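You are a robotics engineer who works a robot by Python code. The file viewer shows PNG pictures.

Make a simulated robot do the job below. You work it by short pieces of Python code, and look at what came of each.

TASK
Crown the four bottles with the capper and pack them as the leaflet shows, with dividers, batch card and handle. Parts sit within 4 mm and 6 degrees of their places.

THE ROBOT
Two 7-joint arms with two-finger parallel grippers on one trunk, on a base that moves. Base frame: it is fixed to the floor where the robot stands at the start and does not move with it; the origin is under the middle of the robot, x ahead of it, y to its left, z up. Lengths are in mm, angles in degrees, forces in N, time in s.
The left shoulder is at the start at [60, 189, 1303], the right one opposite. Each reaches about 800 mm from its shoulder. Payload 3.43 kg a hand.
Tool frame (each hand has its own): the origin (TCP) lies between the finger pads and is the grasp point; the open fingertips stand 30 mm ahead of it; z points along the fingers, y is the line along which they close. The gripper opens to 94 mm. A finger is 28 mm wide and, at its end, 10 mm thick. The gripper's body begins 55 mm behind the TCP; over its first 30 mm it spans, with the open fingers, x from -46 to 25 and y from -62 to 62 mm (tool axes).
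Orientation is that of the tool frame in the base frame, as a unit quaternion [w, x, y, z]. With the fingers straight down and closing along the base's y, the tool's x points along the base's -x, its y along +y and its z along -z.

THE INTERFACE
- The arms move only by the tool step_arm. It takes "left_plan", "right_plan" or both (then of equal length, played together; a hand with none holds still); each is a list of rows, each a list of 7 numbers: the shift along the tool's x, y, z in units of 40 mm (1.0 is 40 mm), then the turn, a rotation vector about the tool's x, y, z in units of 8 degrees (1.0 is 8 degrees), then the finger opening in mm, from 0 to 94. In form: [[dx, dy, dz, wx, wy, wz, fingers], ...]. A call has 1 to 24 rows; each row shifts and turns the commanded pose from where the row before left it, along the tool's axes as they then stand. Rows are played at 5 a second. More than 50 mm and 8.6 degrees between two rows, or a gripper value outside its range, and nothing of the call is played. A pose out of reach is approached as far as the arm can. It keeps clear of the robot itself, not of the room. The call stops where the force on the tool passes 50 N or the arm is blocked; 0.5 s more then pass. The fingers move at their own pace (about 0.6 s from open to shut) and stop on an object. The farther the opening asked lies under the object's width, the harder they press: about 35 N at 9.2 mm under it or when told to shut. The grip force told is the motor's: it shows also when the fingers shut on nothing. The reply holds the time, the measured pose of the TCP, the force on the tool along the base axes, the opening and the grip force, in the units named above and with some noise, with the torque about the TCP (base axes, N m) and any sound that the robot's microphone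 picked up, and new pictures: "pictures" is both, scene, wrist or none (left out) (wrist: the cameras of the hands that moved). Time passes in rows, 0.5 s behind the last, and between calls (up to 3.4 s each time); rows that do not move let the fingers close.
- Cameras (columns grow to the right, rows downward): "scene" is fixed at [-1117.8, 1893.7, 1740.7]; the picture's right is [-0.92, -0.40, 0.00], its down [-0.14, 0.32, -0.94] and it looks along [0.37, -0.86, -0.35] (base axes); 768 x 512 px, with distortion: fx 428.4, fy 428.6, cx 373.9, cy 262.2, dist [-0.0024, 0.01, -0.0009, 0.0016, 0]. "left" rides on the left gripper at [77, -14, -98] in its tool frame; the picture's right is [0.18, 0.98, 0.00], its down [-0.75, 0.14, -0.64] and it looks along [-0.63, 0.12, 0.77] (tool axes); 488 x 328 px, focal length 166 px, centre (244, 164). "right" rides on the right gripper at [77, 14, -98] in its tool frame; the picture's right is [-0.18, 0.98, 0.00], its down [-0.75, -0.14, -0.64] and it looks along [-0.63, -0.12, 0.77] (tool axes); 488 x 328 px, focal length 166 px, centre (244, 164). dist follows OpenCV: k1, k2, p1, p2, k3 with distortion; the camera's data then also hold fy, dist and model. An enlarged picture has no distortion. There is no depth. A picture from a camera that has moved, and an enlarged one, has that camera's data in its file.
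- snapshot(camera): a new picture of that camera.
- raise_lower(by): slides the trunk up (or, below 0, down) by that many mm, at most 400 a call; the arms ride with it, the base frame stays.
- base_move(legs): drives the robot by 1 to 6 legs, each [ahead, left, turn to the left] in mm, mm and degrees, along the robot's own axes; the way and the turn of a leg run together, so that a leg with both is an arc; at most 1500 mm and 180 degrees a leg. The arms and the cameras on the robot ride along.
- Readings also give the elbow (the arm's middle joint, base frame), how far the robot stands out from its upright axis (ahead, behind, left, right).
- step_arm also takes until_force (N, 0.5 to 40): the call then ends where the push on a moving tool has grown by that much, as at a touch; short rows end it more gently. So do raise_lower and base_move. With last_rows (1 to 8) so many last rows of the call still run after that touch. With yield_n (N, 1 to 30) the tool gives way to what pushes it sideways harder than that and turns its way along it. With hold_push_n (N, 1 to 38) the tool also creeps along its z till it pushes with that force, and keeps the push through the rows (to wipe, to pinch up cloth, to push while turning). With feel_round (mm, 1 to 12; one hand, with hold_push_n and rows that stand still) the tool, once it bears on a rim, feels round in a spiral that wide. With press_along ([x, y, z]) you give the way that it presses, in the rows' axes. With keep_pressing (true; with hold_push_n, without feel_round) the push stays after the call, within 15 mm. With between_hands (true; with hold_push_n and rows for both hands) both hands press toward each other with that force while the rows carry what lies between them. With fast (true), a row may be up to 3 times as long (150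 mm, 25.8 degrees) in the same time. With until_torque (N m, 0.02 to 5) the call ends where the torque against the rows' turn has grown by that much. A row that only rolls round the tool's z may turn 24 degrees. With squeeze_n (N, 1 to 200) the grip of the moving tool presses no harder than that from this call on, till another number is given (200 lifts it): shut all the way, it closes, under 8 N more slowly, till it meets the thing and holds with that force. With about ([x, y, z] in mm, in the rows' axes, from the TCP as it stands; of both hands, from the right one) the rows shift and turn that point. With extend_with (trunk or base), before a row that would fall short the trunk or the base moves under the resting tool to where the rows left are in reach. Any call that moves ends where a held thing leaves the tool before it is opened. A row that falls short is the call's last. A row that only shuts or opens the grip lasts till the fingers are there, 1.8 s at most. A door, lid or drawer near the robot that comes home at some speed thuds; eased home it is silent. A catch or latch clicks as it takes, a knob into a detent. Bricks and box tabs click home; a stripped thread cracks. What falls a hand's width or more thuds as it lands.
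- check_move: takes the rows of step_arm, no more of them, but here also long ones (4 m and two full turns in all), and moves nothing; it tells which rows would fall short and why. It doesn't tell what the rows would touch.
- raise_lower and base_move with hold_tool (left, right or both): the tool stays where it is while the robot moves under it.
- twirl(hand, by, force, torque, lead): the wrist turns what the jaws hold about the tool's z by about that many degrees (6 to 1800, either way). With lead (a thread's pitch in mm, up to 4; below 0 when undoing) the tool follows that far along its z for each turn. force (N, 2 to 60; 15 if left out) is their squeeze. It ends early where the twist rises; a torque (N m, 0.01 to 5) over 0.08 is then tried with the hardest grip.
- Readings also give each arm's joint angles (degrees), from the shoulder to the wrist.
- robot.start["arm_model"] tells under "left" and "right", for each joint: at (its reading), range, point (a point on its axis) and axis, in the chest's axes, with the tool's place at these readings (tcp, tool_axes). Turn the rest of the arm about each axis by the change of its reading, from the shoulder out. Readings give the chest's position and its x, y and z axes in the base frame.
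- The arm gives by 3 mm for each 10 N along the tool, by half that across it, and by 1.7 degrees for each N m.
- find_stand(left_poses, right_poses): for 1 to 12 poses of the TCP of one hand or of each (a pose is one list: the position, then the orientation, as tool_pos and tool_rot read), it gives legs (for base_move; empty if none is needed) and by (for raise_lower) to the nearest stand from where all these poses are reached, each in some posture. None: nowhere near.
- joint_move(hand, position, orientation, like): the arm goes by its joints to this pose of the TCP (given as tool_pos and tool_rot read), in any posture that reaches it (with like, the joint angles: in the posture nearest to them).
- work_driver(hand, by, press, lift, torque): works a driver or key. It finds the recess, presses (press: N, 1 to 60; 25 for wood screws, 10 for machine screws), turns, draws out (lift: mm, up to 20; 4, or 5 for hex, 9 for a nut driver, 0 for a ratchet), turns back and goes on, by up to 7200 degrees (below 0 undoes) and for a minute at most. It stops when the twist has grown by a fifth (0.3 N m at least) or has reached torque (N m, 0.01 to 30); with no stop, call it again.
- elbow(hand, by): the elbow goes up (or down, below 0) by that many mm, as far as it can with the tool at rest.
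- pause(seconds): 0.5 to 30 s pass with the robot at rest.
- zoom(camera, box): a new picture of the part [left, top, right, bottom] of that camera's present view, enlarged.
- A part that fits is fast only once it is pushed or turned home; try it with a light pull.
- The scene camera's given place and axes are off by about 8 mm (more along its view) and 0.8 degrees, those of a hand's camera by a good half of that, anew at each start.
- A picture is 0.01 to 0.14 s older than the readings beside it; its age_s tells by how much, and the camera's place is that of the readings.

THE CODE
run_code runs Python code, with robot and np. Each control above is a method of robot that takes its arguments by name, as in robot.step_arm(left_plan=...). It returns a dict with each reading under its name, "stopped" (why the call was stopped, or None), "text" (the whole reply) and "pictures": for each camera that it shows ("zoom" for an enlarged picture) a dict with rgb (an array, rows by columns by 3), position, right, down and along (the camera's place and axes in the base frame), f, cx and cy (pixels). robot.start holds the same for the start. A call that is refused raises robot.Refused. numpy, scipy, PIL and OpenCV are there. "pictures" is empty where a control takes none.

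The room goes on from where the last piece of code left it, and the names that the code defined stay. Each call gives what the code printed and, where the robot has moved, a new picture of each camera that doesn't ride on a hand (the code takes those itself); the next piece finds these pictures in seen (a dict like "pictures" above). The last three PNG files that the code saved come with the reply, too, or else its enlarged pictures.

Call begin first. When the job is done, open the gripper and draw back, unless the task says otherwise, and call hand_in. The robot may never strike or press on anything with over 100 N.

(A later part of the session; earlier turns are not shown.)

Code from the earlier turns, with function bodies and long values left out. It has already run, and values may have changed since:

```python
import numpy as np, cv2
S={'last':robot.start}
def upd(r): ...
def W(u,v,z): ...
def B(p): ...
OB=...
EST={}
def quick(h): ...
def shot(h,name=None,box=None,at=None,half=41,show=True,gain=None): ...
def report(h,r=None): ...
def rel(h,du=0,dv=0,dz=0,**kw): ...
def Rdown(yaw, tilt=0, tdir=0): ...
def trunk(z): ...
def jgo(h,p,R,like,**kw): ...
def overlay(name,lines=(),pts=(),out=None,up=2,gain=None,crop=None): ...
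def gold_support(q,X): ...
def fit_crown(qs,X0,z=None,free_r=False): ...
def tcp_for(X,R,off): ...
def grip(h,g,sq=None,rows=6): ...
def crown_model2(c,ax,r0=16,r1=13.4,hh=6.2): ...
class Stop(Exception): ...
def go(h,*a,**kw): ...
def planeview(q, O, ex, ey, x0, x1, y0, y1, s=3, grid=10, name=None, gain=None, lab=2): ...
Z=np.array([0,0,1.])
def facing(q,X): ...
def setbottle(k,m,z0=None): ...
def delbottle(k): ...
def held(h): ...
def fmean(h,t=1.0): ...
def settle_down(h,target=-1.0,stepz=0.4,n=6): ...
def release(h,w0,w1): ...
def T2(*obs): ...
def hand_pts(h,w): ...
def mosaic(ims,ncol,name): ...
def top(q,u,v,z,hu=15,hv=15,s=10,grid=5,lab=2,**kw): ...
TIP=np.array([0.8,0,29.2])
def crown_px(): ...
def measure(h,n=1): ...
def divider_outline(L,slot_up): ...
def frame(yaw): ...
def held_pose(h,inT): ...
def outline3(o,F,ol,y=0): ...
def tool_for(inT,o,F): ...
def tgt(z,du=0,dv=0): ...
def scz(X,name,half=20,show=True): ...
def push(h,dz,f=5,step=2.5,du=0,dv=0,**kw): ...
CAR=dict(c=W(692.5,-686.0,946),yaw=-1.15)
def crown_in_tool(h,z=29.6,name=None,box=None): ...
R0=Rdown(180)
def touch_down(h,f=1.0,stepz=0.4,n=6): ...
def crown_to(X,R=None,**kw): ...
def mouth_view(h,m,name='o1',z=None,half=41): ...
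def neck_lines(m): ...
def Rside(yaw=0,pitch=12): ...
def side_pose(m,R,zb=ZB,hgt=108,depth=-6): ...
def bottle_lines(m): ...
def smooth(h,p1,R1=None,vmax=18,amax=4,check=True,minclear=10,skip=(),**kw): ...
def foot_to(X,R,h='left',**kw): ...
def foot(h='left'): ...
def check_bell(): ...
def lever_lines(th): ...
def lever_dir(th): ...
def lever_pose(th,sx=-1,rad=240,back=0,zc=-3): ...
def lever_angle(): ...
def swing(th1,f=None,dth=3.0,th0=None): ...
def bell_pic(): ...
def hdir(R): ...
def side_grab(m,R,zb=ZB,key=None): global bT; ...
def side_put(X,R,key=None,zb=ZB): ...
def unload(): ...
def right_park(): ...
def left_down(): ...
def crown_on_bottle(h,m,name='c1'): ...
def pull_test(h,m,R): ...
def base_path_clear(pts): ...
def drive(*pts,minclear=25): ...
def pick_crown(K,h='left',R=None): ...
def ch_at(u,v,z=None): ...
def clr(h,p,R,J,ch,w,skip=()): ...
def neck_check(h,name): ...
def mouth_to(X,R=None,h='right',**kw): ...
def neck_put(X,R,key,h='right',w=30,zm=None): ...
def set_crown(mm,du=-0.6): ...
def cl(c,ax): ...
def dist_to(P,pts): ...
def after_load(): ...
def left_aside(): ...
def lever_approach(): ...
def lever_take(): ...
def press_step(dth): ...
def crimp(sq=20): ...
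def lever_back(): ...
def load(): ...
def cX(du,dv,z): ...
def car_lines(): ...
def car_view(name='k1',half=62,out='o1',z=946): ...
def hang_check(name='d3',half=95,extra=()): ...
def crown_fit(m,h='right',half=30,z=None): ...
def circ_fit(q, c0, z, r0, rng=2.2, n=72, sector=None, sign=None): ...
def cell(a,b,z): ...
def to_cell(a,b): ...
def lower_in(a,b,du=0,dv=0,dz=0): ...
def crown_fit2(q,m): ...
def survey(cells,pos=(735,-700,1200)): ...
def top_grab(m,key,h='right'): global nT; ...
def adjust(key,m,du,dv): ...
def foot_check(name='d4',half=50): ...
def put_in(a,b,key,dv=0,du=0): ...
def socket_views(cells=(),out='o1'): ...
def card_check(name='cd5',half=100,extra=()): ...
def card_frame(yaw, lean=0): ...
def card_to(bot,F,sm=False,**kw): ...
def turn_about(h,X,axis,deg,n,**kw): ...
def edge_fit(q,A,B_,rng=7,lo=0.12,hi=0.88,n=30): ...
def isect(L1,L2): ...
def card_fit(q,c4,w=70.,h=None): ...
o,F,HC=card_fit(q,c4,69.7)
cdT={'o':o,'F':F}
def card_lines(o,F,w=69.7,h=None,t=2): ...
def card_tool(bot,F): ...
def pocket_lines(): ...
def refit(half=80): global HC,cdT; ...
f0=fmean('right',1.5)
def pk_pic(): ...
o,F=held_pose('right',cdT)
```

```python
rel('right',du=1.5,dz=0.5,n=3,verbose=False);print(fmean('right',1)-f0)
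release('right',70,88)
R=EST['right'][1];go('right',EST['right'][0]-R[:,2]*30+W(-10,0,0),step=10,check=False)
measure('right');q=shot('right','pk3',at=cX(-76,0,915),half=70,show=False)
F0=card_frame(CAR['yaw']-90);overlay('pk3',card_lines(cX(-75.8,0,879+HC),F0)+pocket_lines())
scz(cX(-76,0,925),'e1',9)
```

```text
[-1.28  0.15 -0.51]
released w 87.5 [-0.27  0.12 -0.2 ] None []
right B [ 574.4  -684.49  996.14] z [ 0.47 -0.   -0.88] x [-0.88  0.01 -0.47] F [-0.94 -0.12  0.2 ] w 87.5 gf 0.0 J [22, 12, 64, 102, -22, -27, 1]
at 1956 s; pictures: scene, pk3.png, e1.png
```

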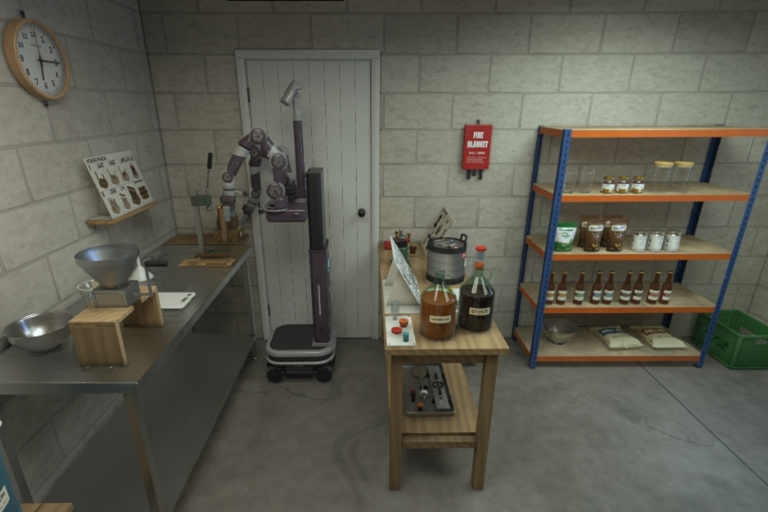

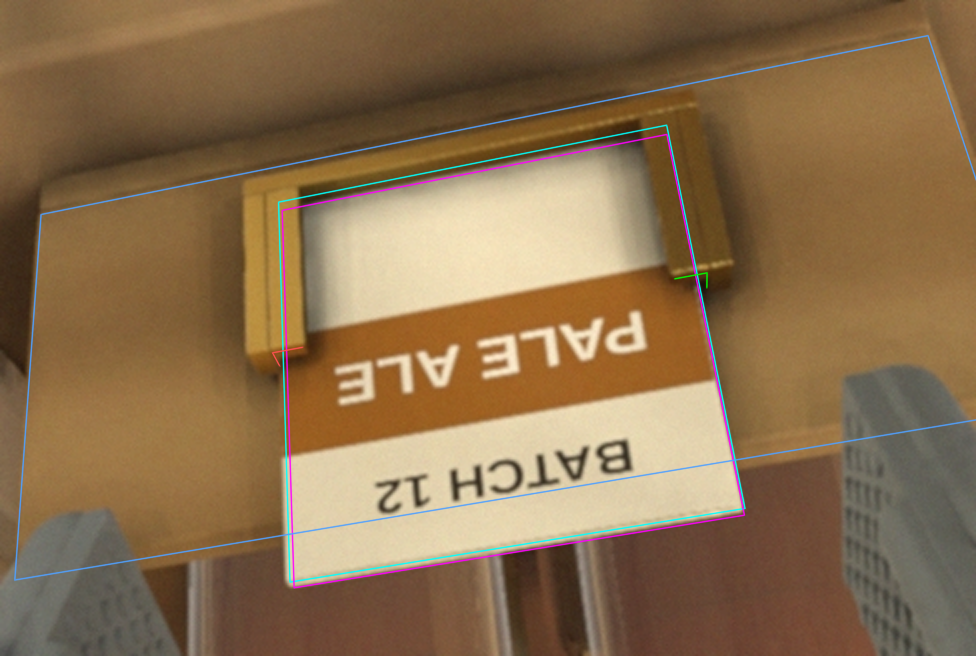

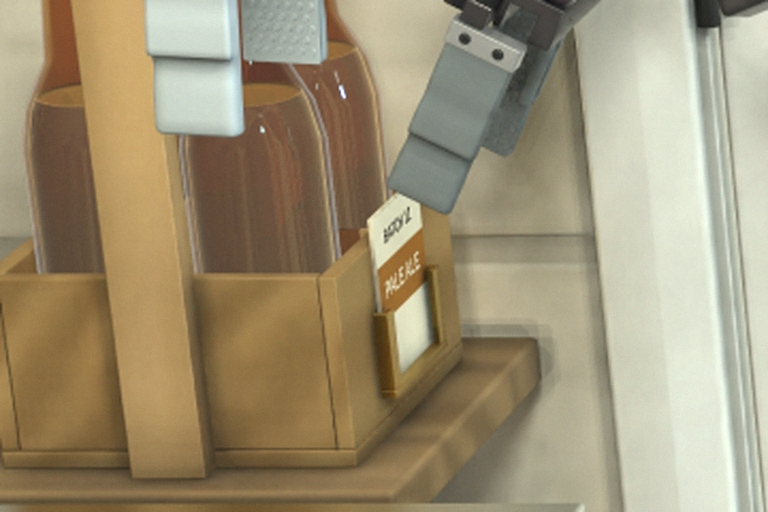

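```python
ims=[]
for s in (1,-1):
    q=shot('right','pk2',at=cX(-76,s*28,881),half=13,show=False)
    ims.append(planeview(q,cX(-76.5,0,0),-frame(CAR['yaw'])[:,1],Z,-s*30-12,-s*30+12,866,892,20,2))
mosaic(ims,2,'o1')
OB['cardP']=(612,620,-721,-648,879,958)
go('right',W(545,-660,1080),g=88)
go('right',W(535,-600,1180),Rdown(180,5,0),ang=4)
```

```text
right B [ 545.36 -658.55 1079.88] z [ 0.47 -0.   -0.88] x [-0.88  0.01 -0.47] F [0.22 0.01 0.5 ] w 87.5 gf 0.0 J [18, -6, 56, 122, -24, -20, 8]
Traceback (most recent call last):
  File "code239", line 8, in <module>
    go('right',W(535,-600,1180),Rdown(180,5,0),ang=4)
    ~~^^^^^^^^^^^^^^^^^^^^^^^^^^^^^^^^^^^^^^^^^^^^^^^
  File "code49", line 5, in go
    r=_go(h,*a,**kw)
  File "code37", line 41, in go
    if not t.startswith('every row'): raise RuntimeError('reach: '+t)
                                      ^^^^^^^^^^^^^^^^^^^^^^^^^^^^^^^
RuntimeError: reach: right hand would fall short: row 7, 10, 12 (row 7: joint 4 at its end (1 is at the shoulder); short by 9.0 mm and 2.0 degrees; another posture of the arm reaches the last pose; with extend_with the robot looks for a place from which the rows are in reach)
at 1958 s; pictures: scene, o1.png
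```

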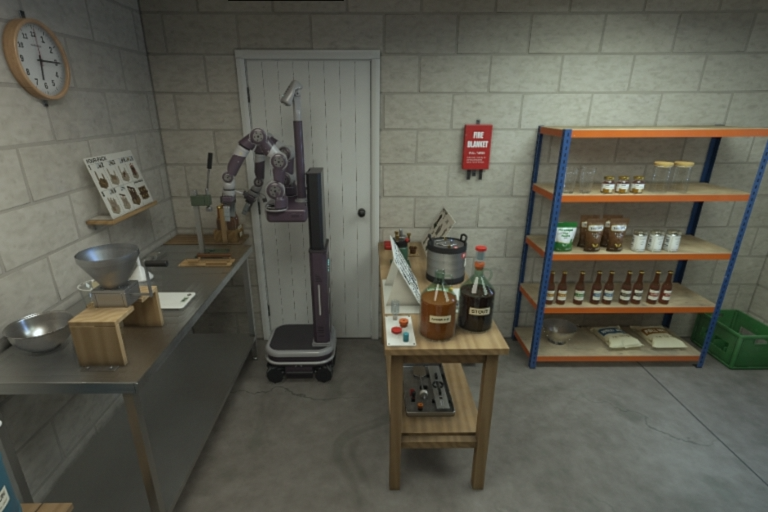

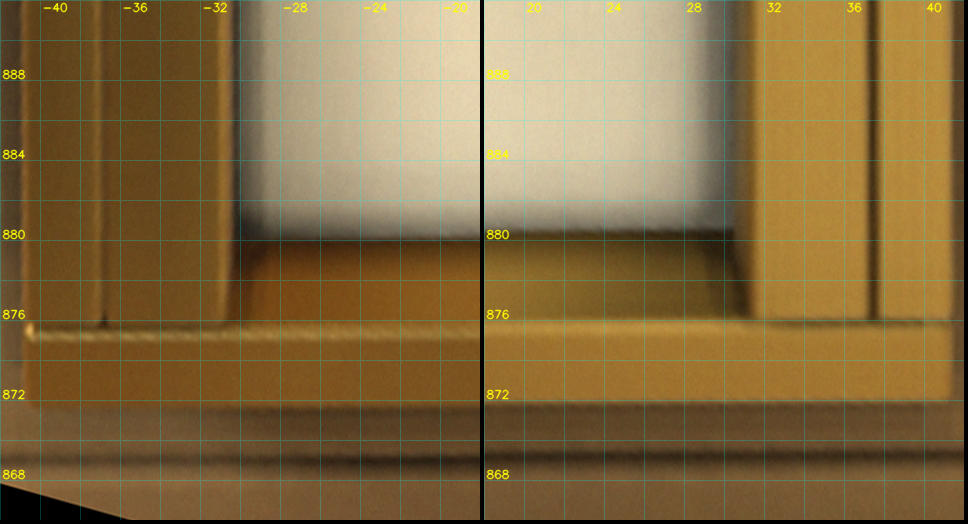

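```python
drive((110,-380))
for h in ('left','right'): quick(h);report(h)
jgo('right',W(470,-590,1150),Rdown(180,3,0),[5,5,25,115,0,30,-5])
```

```text
base path (np.float64(70.9), 'right', 'bD', np.int64(0))
base [ 113.78 -377.75    0.  ] 24.6 None
left B [ 423.27 -146.32 1164.09] z [ 0.06  0.   -1.  ] x [-1.   -0.   -0.06] F [-0.3  -0.41  0.  ] w 94.0 gf 0.0 J [11, -11, 35, 123, 2, 30, -12]
right B [ 460.14 -631.55 1079.21] z [ 0.46  0.   -0.89] x [-0.89  0.01 -0.46] F [ 0.14 -0.17  0.6 ] w 87.5 gf 0.1 J [18, -6, 55, 122, -25, -20, 8]
plan [  4.   4.  25. 120.   0.  28.  -4.] 0.0 0.0 ((103.4, 'wallR', np.int64(9)), array([ 460., -637., 1081.]), array([ 472., -590., 1150.]))
right at [ 469.48 -589.1  1151.3 ] err [-0.85  0.6   1.3 ] J [3.9, 0.7, 32.9, 115.4, 0.4, 28.1, -4.2] None
right B [ 469.32 -589.48 1150.59] z [ 0.05  0.   -1.  ] x [-1.    0.   -0.05] F [-0.41  0.08 -0.1 ] w 87.5 gf 0.2 J [4, 1, 33, 115, 0, 28, -4]
at 1961 s; pictures: scene
```

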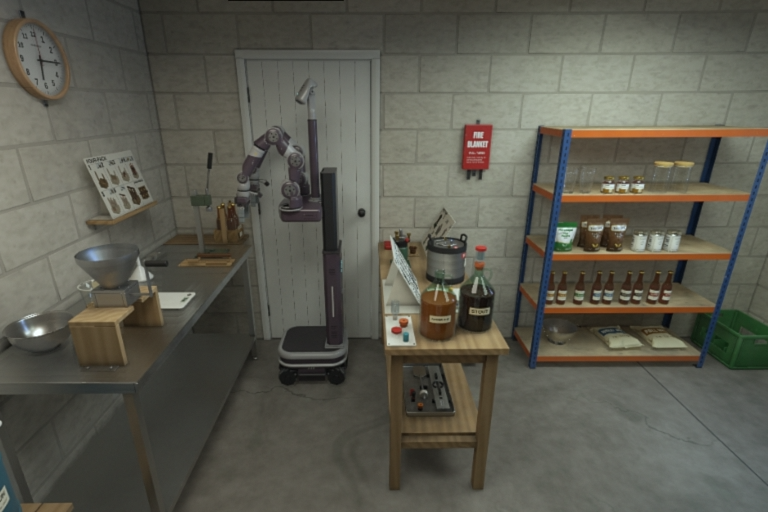

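```python
drive((160,-50),(190,-50))
for h in ('left','right'): quick(h);report(h)
go('right',W(600,-250,1040),R0,g=70)
go('right',W(660,-250,1020),R0)
measure('right');shot('right','hd1',at=W(650,-250,900),half=140)
go('right',W(745,-235,1020),R0)
measure('right');shot('right','hd2',at=W(700,-250,900),half=140)
go('right',W(650,-175,1010),R0)
measure('right');shot('right','hd3',at=W(640,-250,900),half=140)
```

```text
base path (np.float64(94.9), 'right', 'lever2', np.int64(82))
base [159.17 -48.46   0.  ] 24.7 None
base [188.38 -50.5    0.  ] 24.4 None
left B [ 501.67  187.95 1163.42] z [ 0.06  0.   -1.  ] x [-1.   -0.   -0.06] F [-0.13 -0.05  0.1 ] w 94.0 gf 0.0 J [11, -14, 42, 119, 1, 30, -12]
right B [ 549.27 -256.06 1149.05] z [ 0.05 -0.   -1.  ] x [-1.   -0.   -0.05] F [-0.17 -0.36  0.1 ] w 87.5 gf 0.0 J [4, 1, 33, 116, 0, 28, -4]
right B [ 600.02 -248.02 1038.62] z [-0. -0. -1.] x [-1. -0.  0.] F [-0.53 -0.2  -0.2 ] w 69.6 gf 0.3 J [2, 23, 37, 98, 0, 22, -2]
right B [ 659.7  -249.13 1022.54] z [-0.  0. -1.] x [-1. -0.  0.] F [-0.52 -0.42 -0.5 ] w 69.6 gf 0.0 J [2, 35, 32, 85, 0, 28, -2]
right B [ 745.45 -234.84 1022.22] z [-0. -0. -1.] x [-1. -0.  0.] F [0.39 0.37 0.4 ] w 69.6 gf 0.0 J [0, 51, 22, 65, 0, 42, 0]
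right B [ 649.03 -175.4  1009.12] z [ 0. -0. -1.] x [-1. -0. -0.] F [ 0.73 -0.33  0.3 ] w 69.6 gf 0.0 J [-8, 35, 34, 85, 0, 26, 9]
at 1971 s; pictures: scene, hd1.png, hd2.png, hd3.png
```

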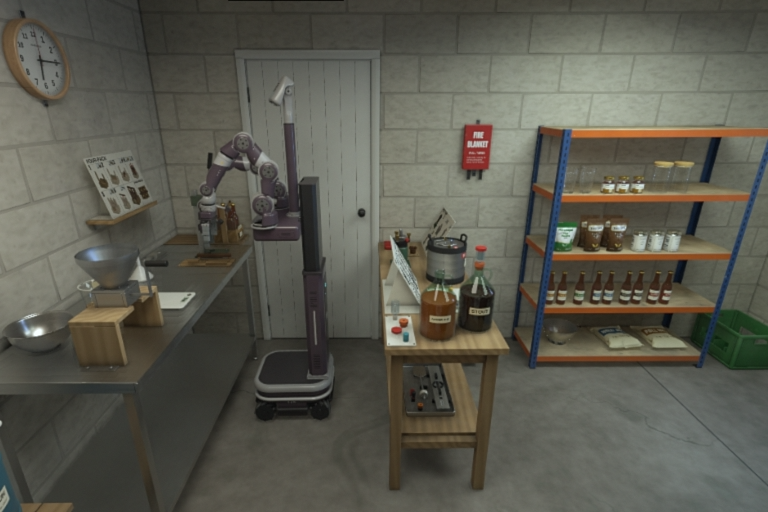

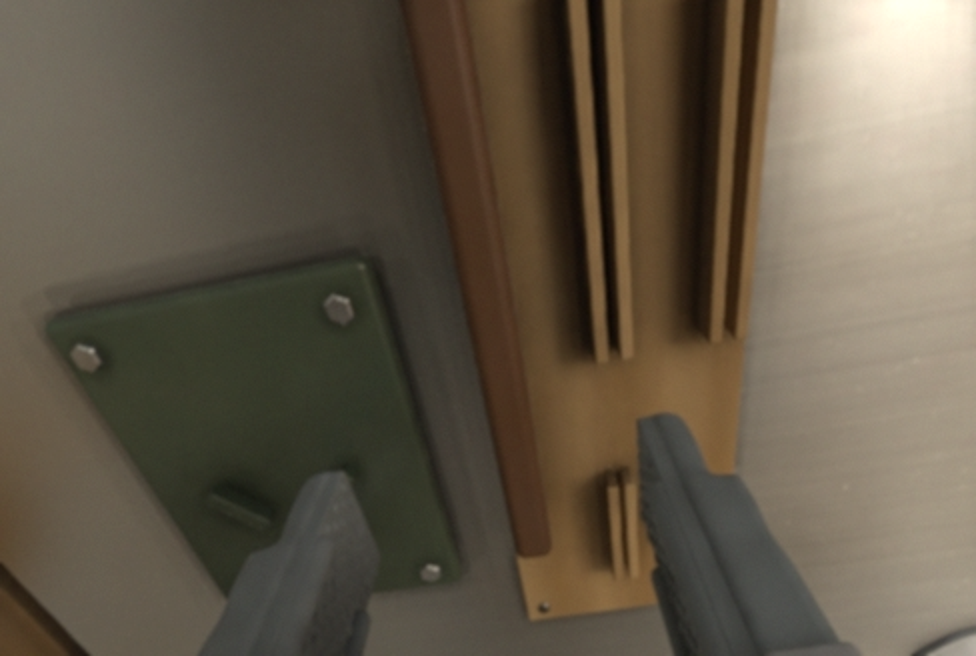

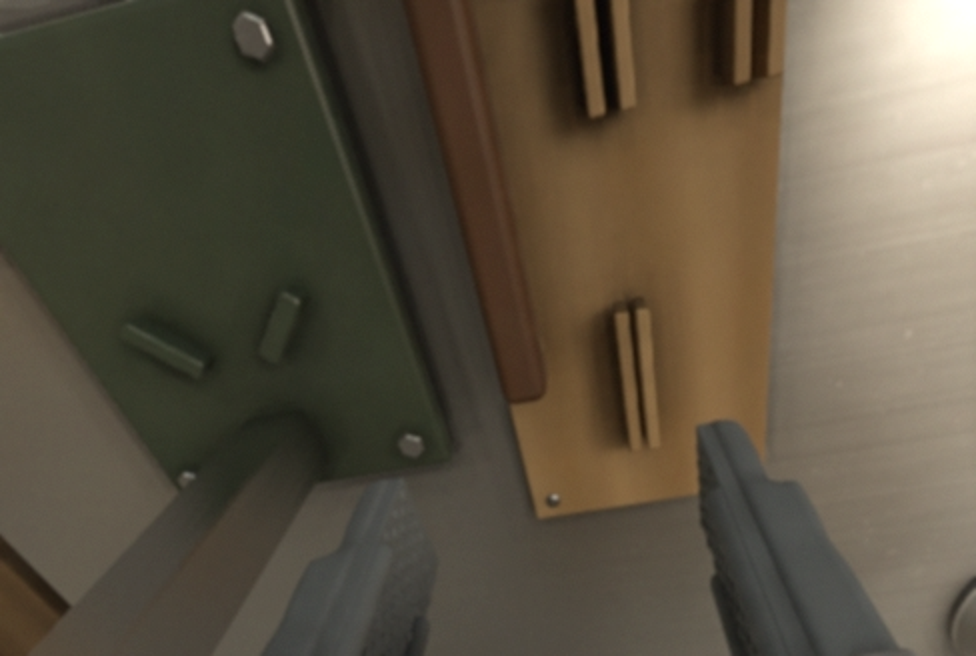

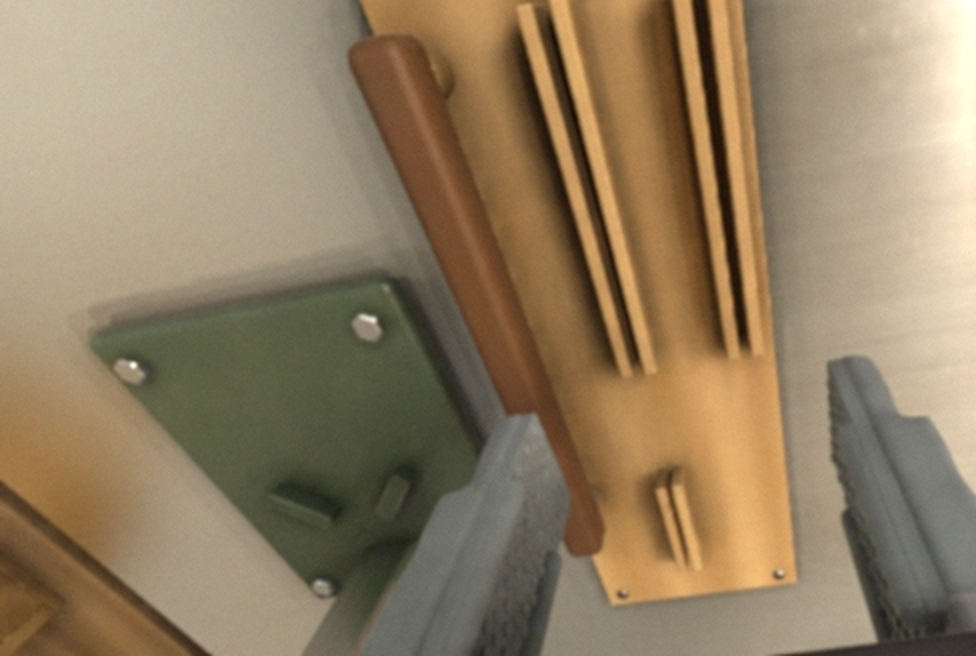

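```python
go('right',W(650,-170,1000),Rdown(135))
go('right',W(650,-150,960),Rdown(90,12,270),ang=5)
measure('right');shot('right','hd4',at=W(650,-250,890),half=125)
T2(('hd1',534,556),('hd2',527,402),('hd3',585,555))
```

```text
right B [ 650.49 -170.04 1001.76] z [ 0.  0. -1.] x [-0.71  0.71  0.  ] F [-0.12 -0.27 -0.2 ] w 69.6 gf 0.0 J [-9, 37, 34, 84, 0, 25, 54]
right B [ 650.33 -148.6   958.8 ] z [-0.   -0.21 -0.98] x [ 0.    0.98 -0.21] F [-0.03 -0.54  0.2 ] w 69.6 gf 0.1 J [-18, 44, 38, 72, -23, 31, 128]
    [ 756.2 -251.1  900.9] [0.3, 0.8, 1.0]
at 1977 s; pictures: scene, hd4.png
```

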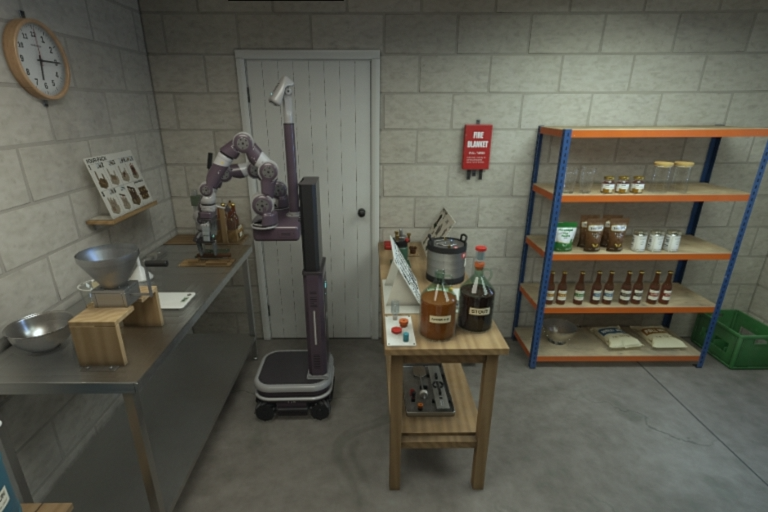

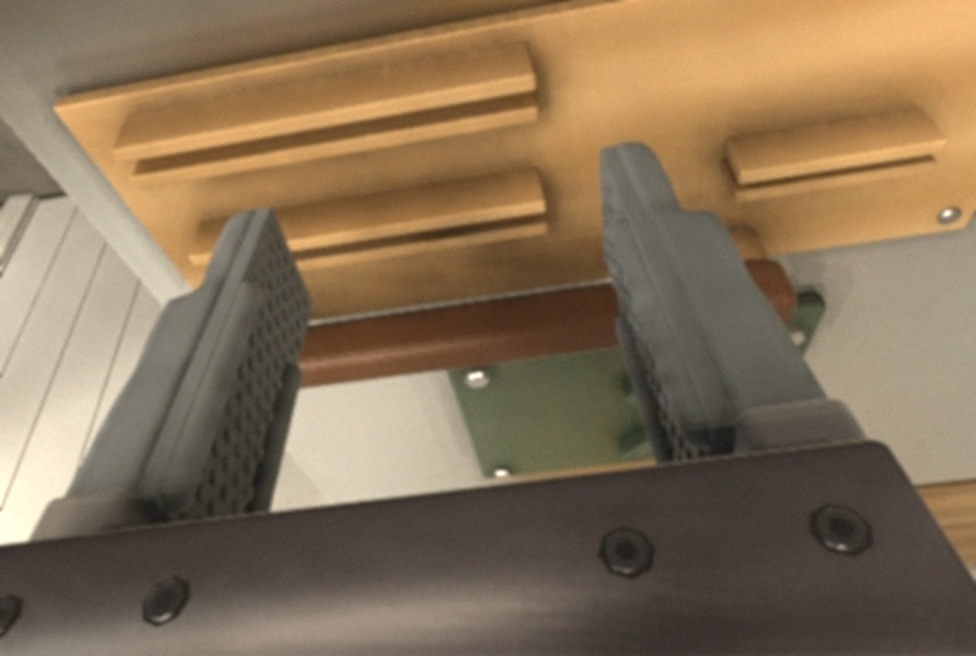

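```python
go('right',W(650,-225,985),Rdown(90,12,270),g=94)
measure('right');shot('right','hd4',at=W(655,-250,890),half=125,show=False)
def bar_lines(o,F,L=201,w=18,h=20):
    # o: centre of the top face; F: along, across, up
    P=lambda a,b,c:o+F[:,0]*a*L/2+F[:,1]*b*w/2-F[:,2]*c*h
    return [np.array([P(a,b,c) for a,b in ((1,1),(1,-1),(-1,-1),(-1,1),(1,1))]) for c in (0,1)]
HT=W(655,-250,904);FH=frame(-0.9)
ims=[overlay(n,bar_lines(HT,FH),out='tmp',up=1.5) for n in ('hd4','hd3','hd2','sl2')]
mosaic(ims,2,'o1')
```

```text
right B [ 648.38 -226.18  983.9 ] z [-0.   -0.21 -0.98] x [-0.    0.98 -0.21] F [-0.17 -0.14 -0.1 ] w 93.9 gf 0.0 J [-7, 37, 40, 79, -26, 28, 120]
at 1978 s; pictures: scene, tmp.png, o1.png
```

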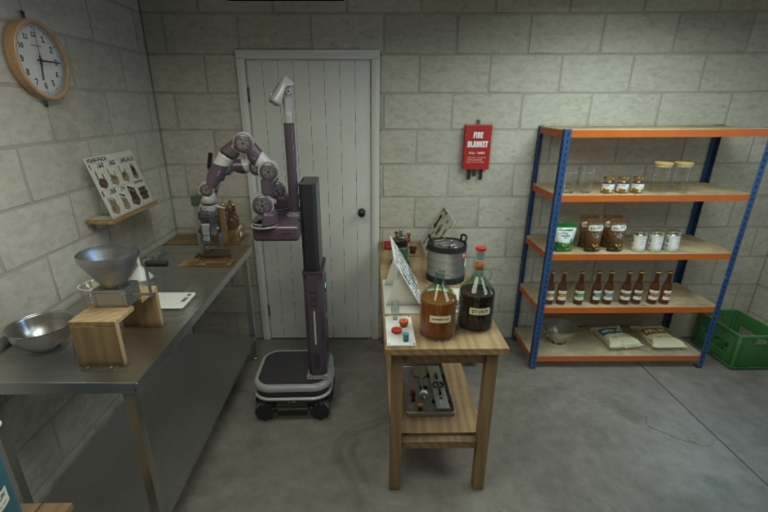

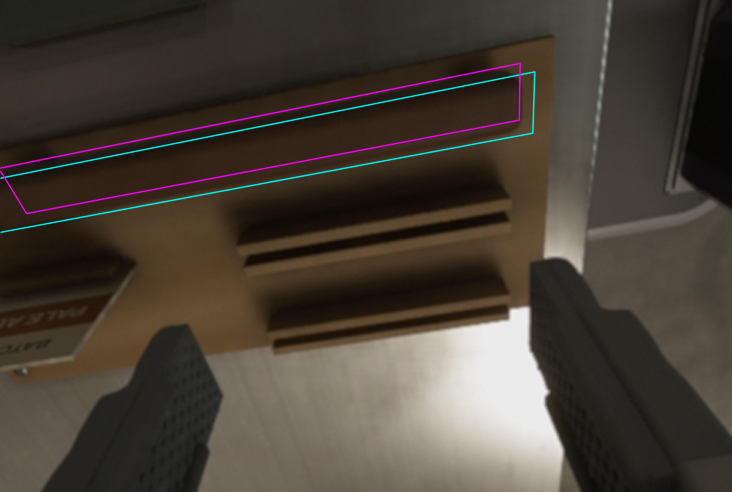

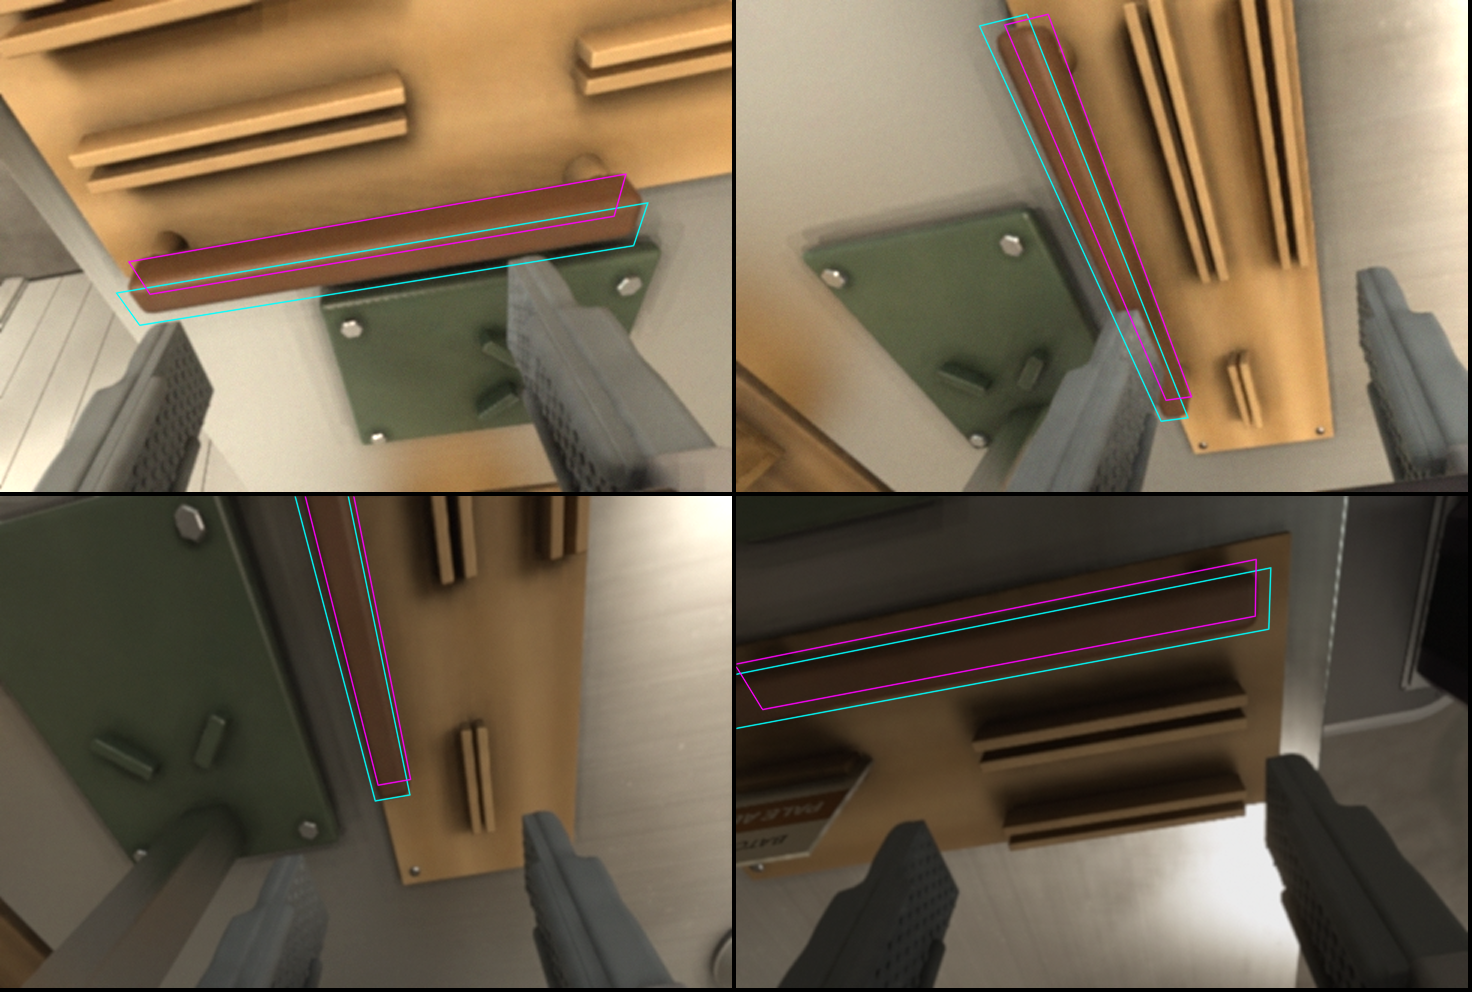

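```python
HT=W(656.3,-250.2,900)
ims=[overlay(n,bar_lines(HT,FH,200,17.5,17),out='tmp',up=1.5) for n in ('hd4','hd3','hd2','sl2')]
mosaic(ims,2,'o1')
RH=Rdown(180-0.9)
go('right',W(655,-240,985),Rdown(135),g=50,ang=5)
go('right',tcp_for(HT+[0,0,25],RH,TIP),RH,ang=5)
go('right',tcp_for(HT+[0,0,8],RH,TIP),RH,fine=1)
measure('right');shot('right','hd5',at=HT+W(-20,0,0),half=130,show=False);overlay('hd5',bar_lines(HT,FH,200,17.5,17))
```

```text
right B [ 657.46 -239.17  986.86] z [ 0.01  0.   -1.  ] x [-0.7   0.71 -0.  ] F [ 0.72 -0.11 -0.1 ] w 57.6 gf 0.0 J [1, 40, 32, 84, 1, 23, 44]
right B [ 657.31 -249.96  953.08] z [-0. -0. -1.] x [-1.    0.01  0.  ] F [0.45 0.02 0.5 ] w 50.3 gf 0.1 J [2, 46, 33, 80, 0, 21, -1]
right B [ 657.1  -250.21  937.2 ] z [ 0.  0. -1.] x [-1.    0.02  0.  ] F [ 0.45  0.02 -0.4 ] w 50.3 gf 0.0 J [2, 48, 33, 78, 0, 20, -1]
at 1985 s; pictures: scene, tmp.png, o1.png, hd5.png
```

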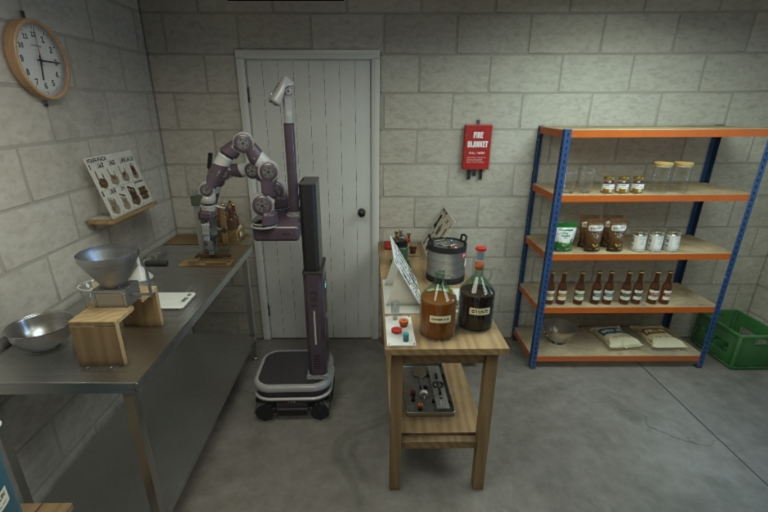

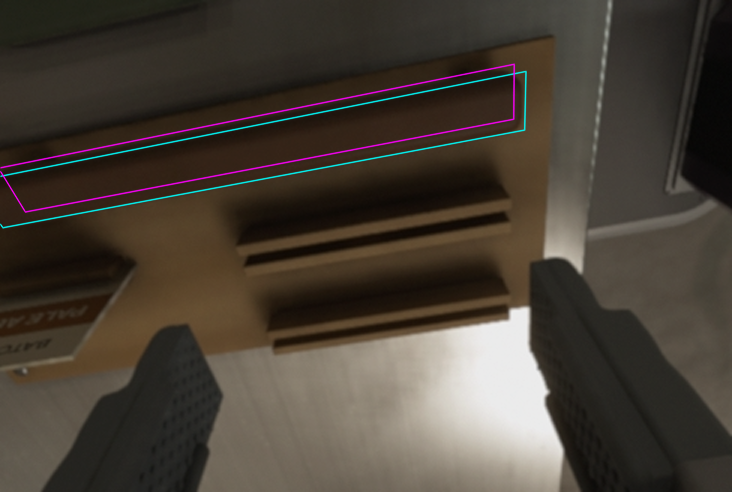

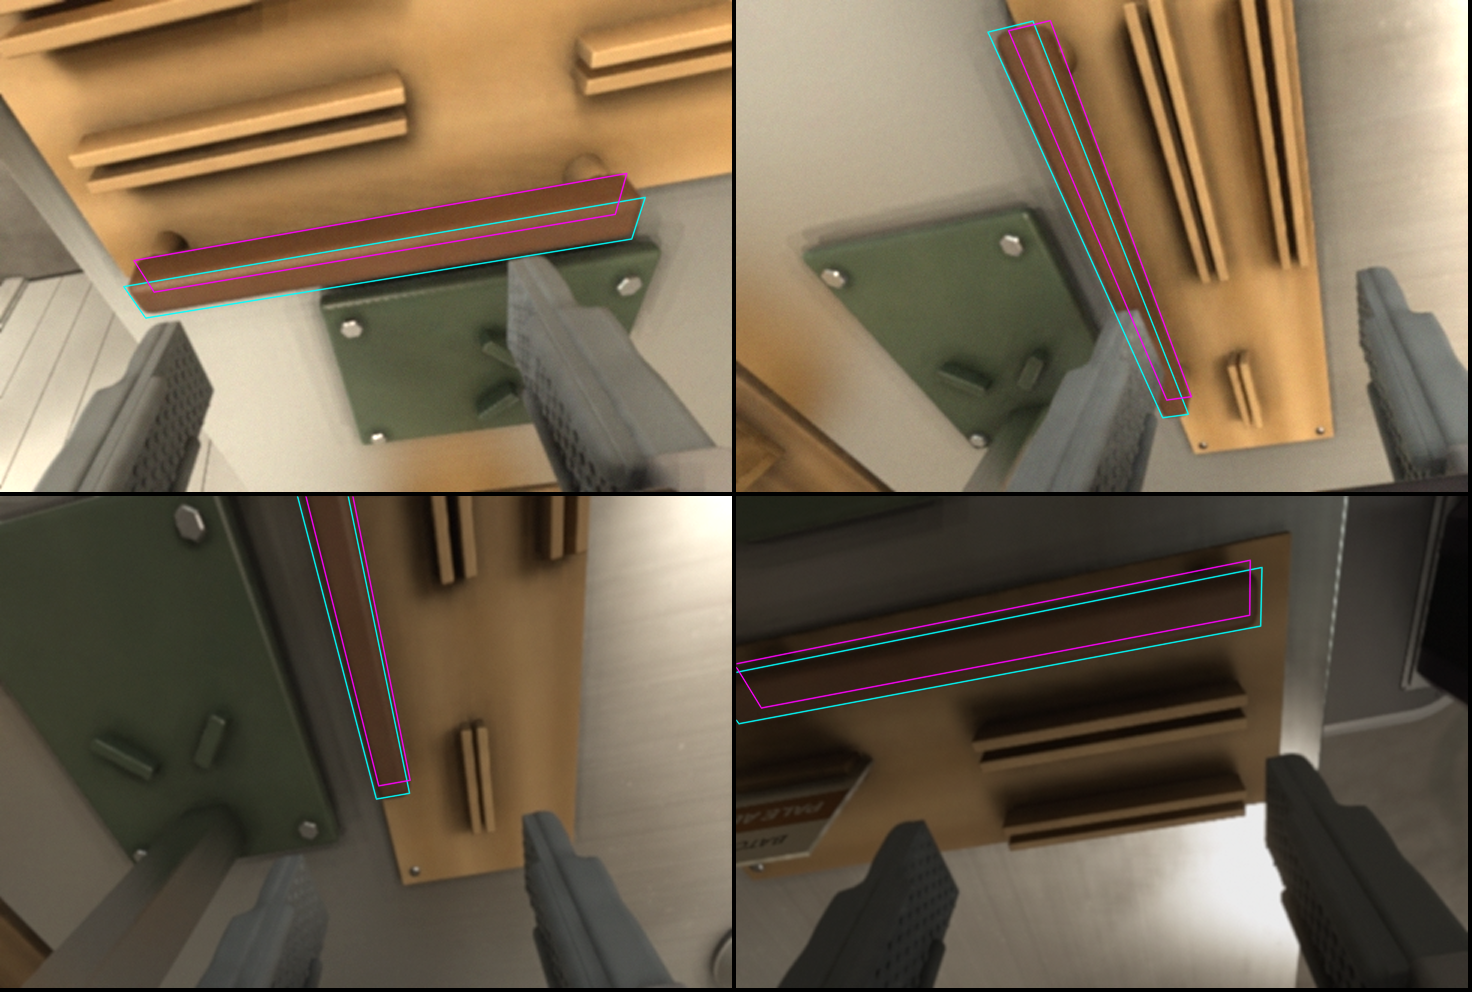

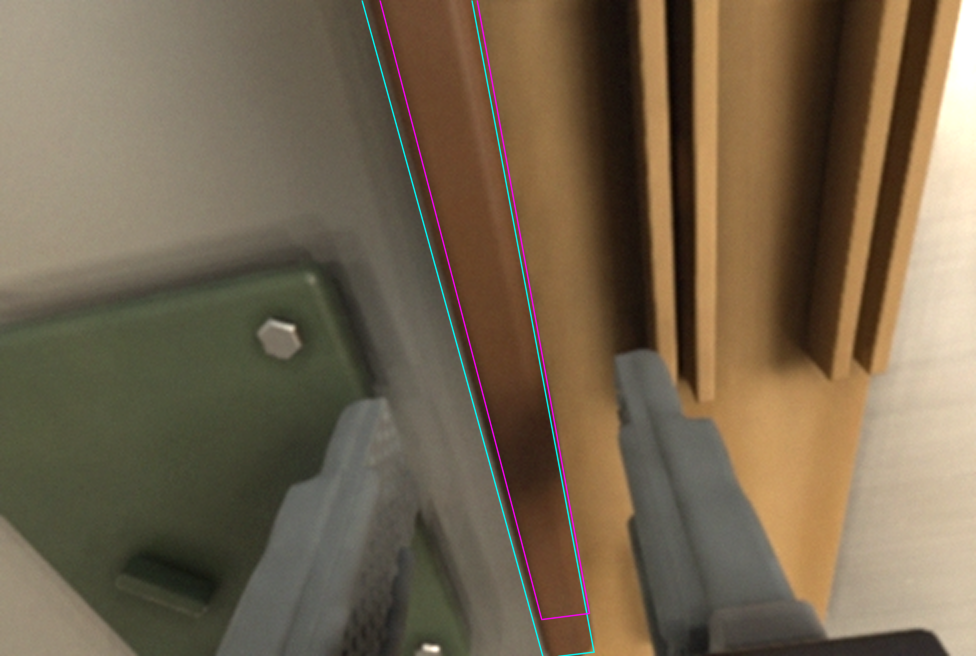

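```python
HT=HT+W(0,0.9,0);del OB['handle']
go('right',tcp_for(HT+[0,0,-19],RH,TIP),RH,g=40,step=6,until_force=3,check=False)
go('right',tcp_for(HT+[0,0,-19],RH,TIP),RH,fine=1)
grip('right',26,12,4);grip('right',0,12,7);grip('right',0,40,4)
pG,RG=measure('right');hdT={'o':RG.T@(HT-pG),'F':RG.T@FH};hdT['o'][1]=0;print(hdT)
r=go('right',EST['right'][0]+[0,0,30],step=3,until_force=6,check=False);print(fmean('right'),B(S['last']['right_torque']))
scz(HT+[0,0,10],'e1',25)
```

```text
right B [ 657.1  -249.31  910.2 ] z [ 0.  0. -1.] x [-1.    0.02  0.  ] F [ 0.54 -0.03  0.1 ] w 39.6 gf 0.0 J [2, 52, 34, 76, 0, 18, 0]
right B [ 657.1  -249.31  910.2 ] z [ 0.  0. -1.] x [-1.    0.02  0.  ] F [-0.34 -0.5  -0.2 ] w 39.6 gf 0.1 J [2, 53, 33, 75, 0, 19, -1]
right w 30.9 gf 0.1 F [-0.01  0.02 -0.05] None
right w 17.6 gf 10.0 F [-1.07  2.04  0.05] None
right w 17.0 gf 34.7 F [-1.66  2.59  0.38] None
{'o': array([0.8 , 0.  , 8.68]), 'F': array([[-1.  , -0.  ,  0.01],
       [-0.  ,  1.  , -0.  ],
       [-0.01, -0.  , -1.  ]])}
right B [ 657.15 -249.67  938.67] z [-0.01  0.   -1.  ] x [-1.    0.02  0.01] F [-0.22 -1.44 -0.4 ] w 17.0 gf 34.7 J [2, 48, 33, 78, 0, 21, -2]
[-0.04 -0.02 -0.44] [-0.03  0.01  0.  ]
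at 1998 s; pictures: scene, e1.png
```

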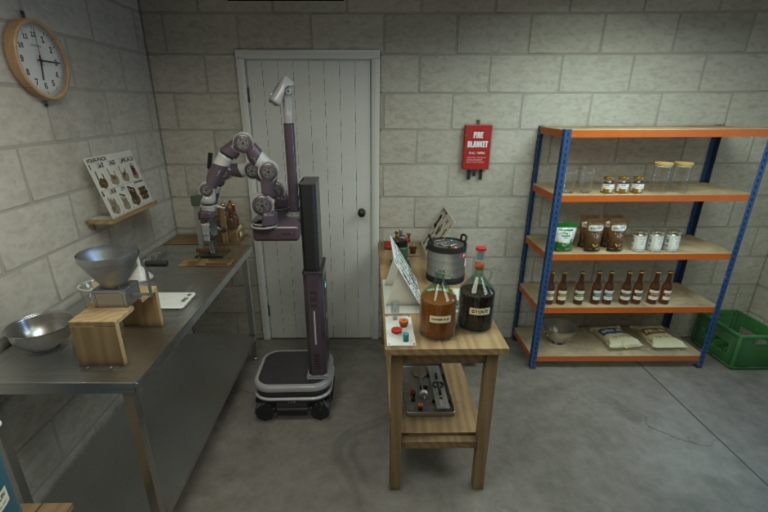

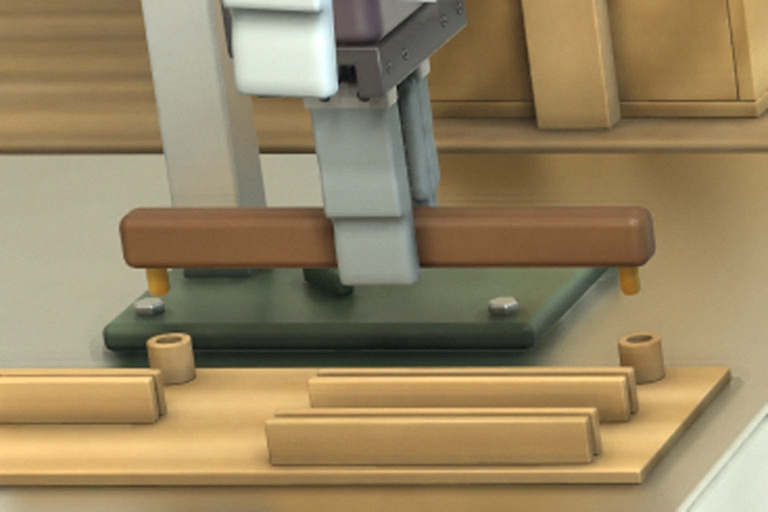

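```python
smooth('right',W(620,-235,1060),RH)
trunk(1360)
smooth('right',W(560,-235,1190),Rdown(135))
RH2=Rdown(90+CAR['yaw'])
smooth('right',W(530,-245,1200),RH2)
drive((195,-400),(225,-400))
for h in ('left','right'): quick(h);report(h)
print(B(held_pose('right',hdT)[0]))
```

```text
right B [ 619.51 -236.86 1060.83] z [-0.  0. -1.] x [-1.    0.02  0.  ] F [-0.18  0.08 -1.7 ] w 17.0 gf 34.5 J [0, 24, 32, 97, 0, 27, 1]
chest 1359.6 None
right B [ 558.27 -235.38 1191.12] z [ 0.  0. -1.] x [-0.71  0.71 -0.  ] F [ 0.19 -0.31 -0.9 ] w 17.0 gf 34.4 J [0, 8, 31, 113, 0, 28, 45]
right B [ 530.87 -244.61 1200.07] z [ 0. -0. -1.] x [ 0.02  1.   -0.  ] F [ 0.58  0.06 -0.8 ] w 17.0 gf 34.8 J [1, 3, 32, 119, 0, 27, 90]
base path (np.float64(50.9), 'right', 'lever2', np.int64(82))
base [ 198.11 -400.63    0.  ] 25.2 None
base [ 229.35 -400.86    0.  ] 25.0 None
left B [ 544.23 -161.49 1231.83] z [ 0.06  0.   -1.  ] x [-1.   -0.01 -0.06] F [ 0.12  0.27 -1.5 ] w 94.0 gf 0.0 J [11, -15, 41, 119, 1, 32, -12]
right B [ 579.27 -593.66 1196.63] z [-0.01 -0.   -1.  ] x [ 0.01  1.   -0.  ] F [ 0.49  0.11 -0.2 ] w 17.0 gf 34.9 J [2, 3, 32, 119, 0, 27, 90]
[ 579.21 -592.9  1187.94]
at 2014 s; pictures: scene
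```

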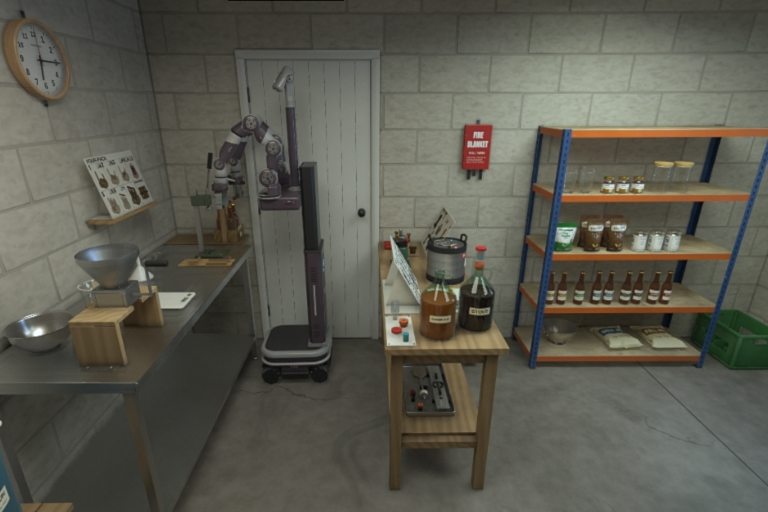

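```python
drive((130,-445))
for h in ('left','right'): quick(h);report(h)
HB_,HP_=18.,13.
def handle_to(z_tip,du=0,dv=0,dyaw=0,sm=False,**kw):
    F=frame(CAR['yaw']-90+dyaw);o=cX(du,dv,z_tip+HB_+HP_);R=F@hdT['F'].T;p=o-R@hdT['o']
    return smooth('right',p,R,**kw) if sm else go('right',p,R,**kw)
CAR['c']=W(692.8,-685.7,946);CAR['yaw']=-1.0
print(B(held_pose('right',hdT)[1][:,0]),B(frame(CAR['yaw']-90)[:,0]))
handle_to(1155,du=-100,dv=5,sm=True)
handle_to(1130,sm=True)
jgo('left',W(490,-430,1150),Rside(-28),[-30,15,50,105,5,-75,0])
```

```text
base path (np.float64(80.0), 'right', 'wallR', np.int64(84))
base [ 127.88 -445.68    0.  ] 25.3 None
left B [ 435.61 -207.67 1234.71] z [ 0.07  0.   -1.  ] x [-1.   -0.01 -0.07] F [-0.94 -0.12  0.5 ] w 94.0 gf 0.0 J [11, -15, 41, 119, 1, 31, -12]
right B [ 468.87 -639.62 1200.59] z [ 0. -0. -1.] x [ 0.01  1.   -0.  ] F [ 0.69 -0.42 -1.1 ] w 17.0 gf 35.1 J [2, 3, 32, 118, 0, 27, 90]
[-0.01 -1.    0.01] [-0.02 -1.    0.  ]
right B [ 592.82 -678.29 1191.73] z [-0.    0.01 -1.  ] x [0.01 1.   0.01] F [0.26 0.32 0.  ] w 17.0 gf 35.0 J [7, 24, 24, 92, 1, 40, 84]
right B [ 693.92 -687.95 1171.13] z [ 0.    0.01 -1.  ] x [0.02 1.   0.01] F [0.  0.  0.4] w 17.0 gf 35.0 J [7, 47, 15, 66, 0, 52, 84]
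plan [ -33.   41.   50.  120.    5. -109.    3.] 0.0 0.0 ((88.4, 'caphead', np.int64(18)), array([ 436., -430., 1134.]), array([ 549., -206., 1235.]))
Traceback (most recent call last):
  File "code247", line 11, in <module>
    jgo('left',W(490,-430,1150),Rside(-28),[-30,15,50,105,5,-75,0])
    ~~~^^^^^^^^^^^^^^^^^^^^^^^^^^^^^^^^^^^^^^^^^^^^^^^^^^^^^^^^^^^^
  File "code41", line 7, in jgo
    r=jmove(h,np.array(p,float),R,like,**kw)
  File "code25", line 20, in jmove
    r=upd(robot.joint_move(hand=h,position=[float(a) for a in p],orientation=R2q(R),like=[float(a) for a in J]))
          ~~~~~~~~~~~~~~~~^^^^^^^^^^^^^^^^^^^^^^^^^^^^^^^^^^^^^^^^^^^^^^^^^^^^^^^^^^^^^^^^^^^^^^^^^^^^^^^^^^^^^
Refused: it found no way there; nothing moved
at 2021 s; pictures: scene
```

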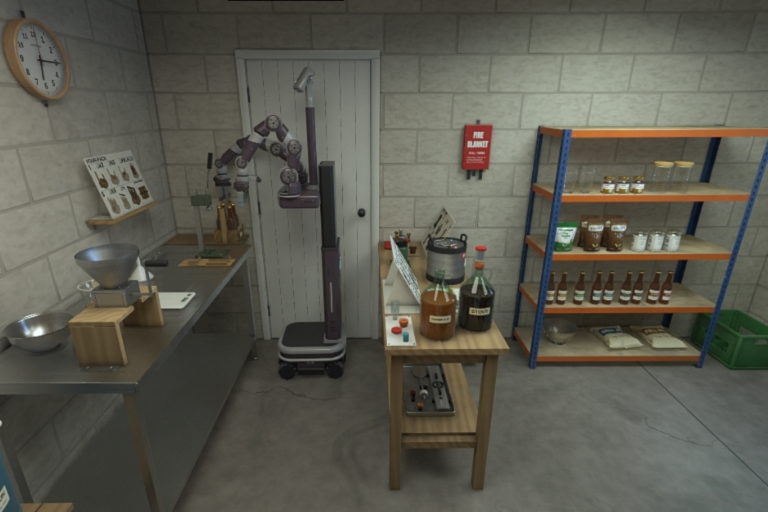

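```python
go('left',W(500,-400,1190),Rdown(160,5,-20))
for tgt_,R_ in ((W(540,-450,1120),Rside(-28)),(W(540,-440,1090),Rside(-28,20))):
    try:
        jgo('left',tgt_,R_,[-28,30,40,105,5,-75,0]);break
    except Exception as e: print('ERR',e)
```

```text
left B [ 498.82 -400.59 1189.49] z [ 0.08 -0.03 -1.  ] x [-0.94  0.34 -0.08] F [-0.23  0.22 -0.1 ] w 94.0 gf 0.0 J [-25, 8, 38, 104, -1, 25, 6]
plan [ -30.   53.   40.  112.    1. -103.    1.] 0.0 0.0 ((69.4, 'caphead', np.int64(18)), array([ 500., -457., 1101.]), array([ 568., -400., 1190.]))
left at [ 539.11 -449.74 1119.8 ] err [-0.91 -0.14 -0.2 ] J [-29.9, 40.5, 63.0, 93.7, 1.3, -95.0, 0.4] None
left B [ 539.9  -450.46 1120.21] z [ 0.86 -0.46 -0.21] x [-0.19  0.1  -0.98] F [ 0.01 -0.22  0.5 ] w 94.0 gf 0.0 J [-30, 40, 63, 94, 1, -95, 0]
at 2026 s; pictures: scene
```

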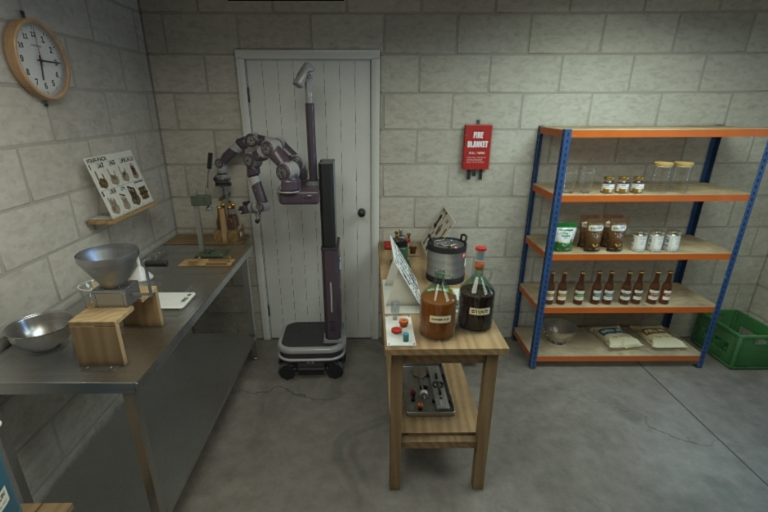

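```python
OB['hbar']=(670,715,-790,-580,1100,1400)
go('left',W(570,-600,1170),Rside(-32,14))
handle_to(1117,fine=1,step=6)
measure('left');measure('right');shot('left','L1')
scz(cX(0,0,1120),'e1',14)
```

```text
left B [ 569.1  -601.5  1170.98] z [ 0.83 -0.51 -0.24] x [-0.2   0.12 -0.97] F [-0.28  0.35  0.3 ] w 94.0 gf 0.0 J [-49, 37, 49, 88, 17, -70, -2]
right B [ 692.79 -686.56 1156.67] z [ 0.    0.01 -1.  ] x [0.02 1.   0.01] F [-0.8  -0.07 -1.2 ] w 17.0 gf 35.4 J [6, 47, 22, 61, 0, 49, 85]
at 2031 s; pictures: scene, L1.png, e1.png
```

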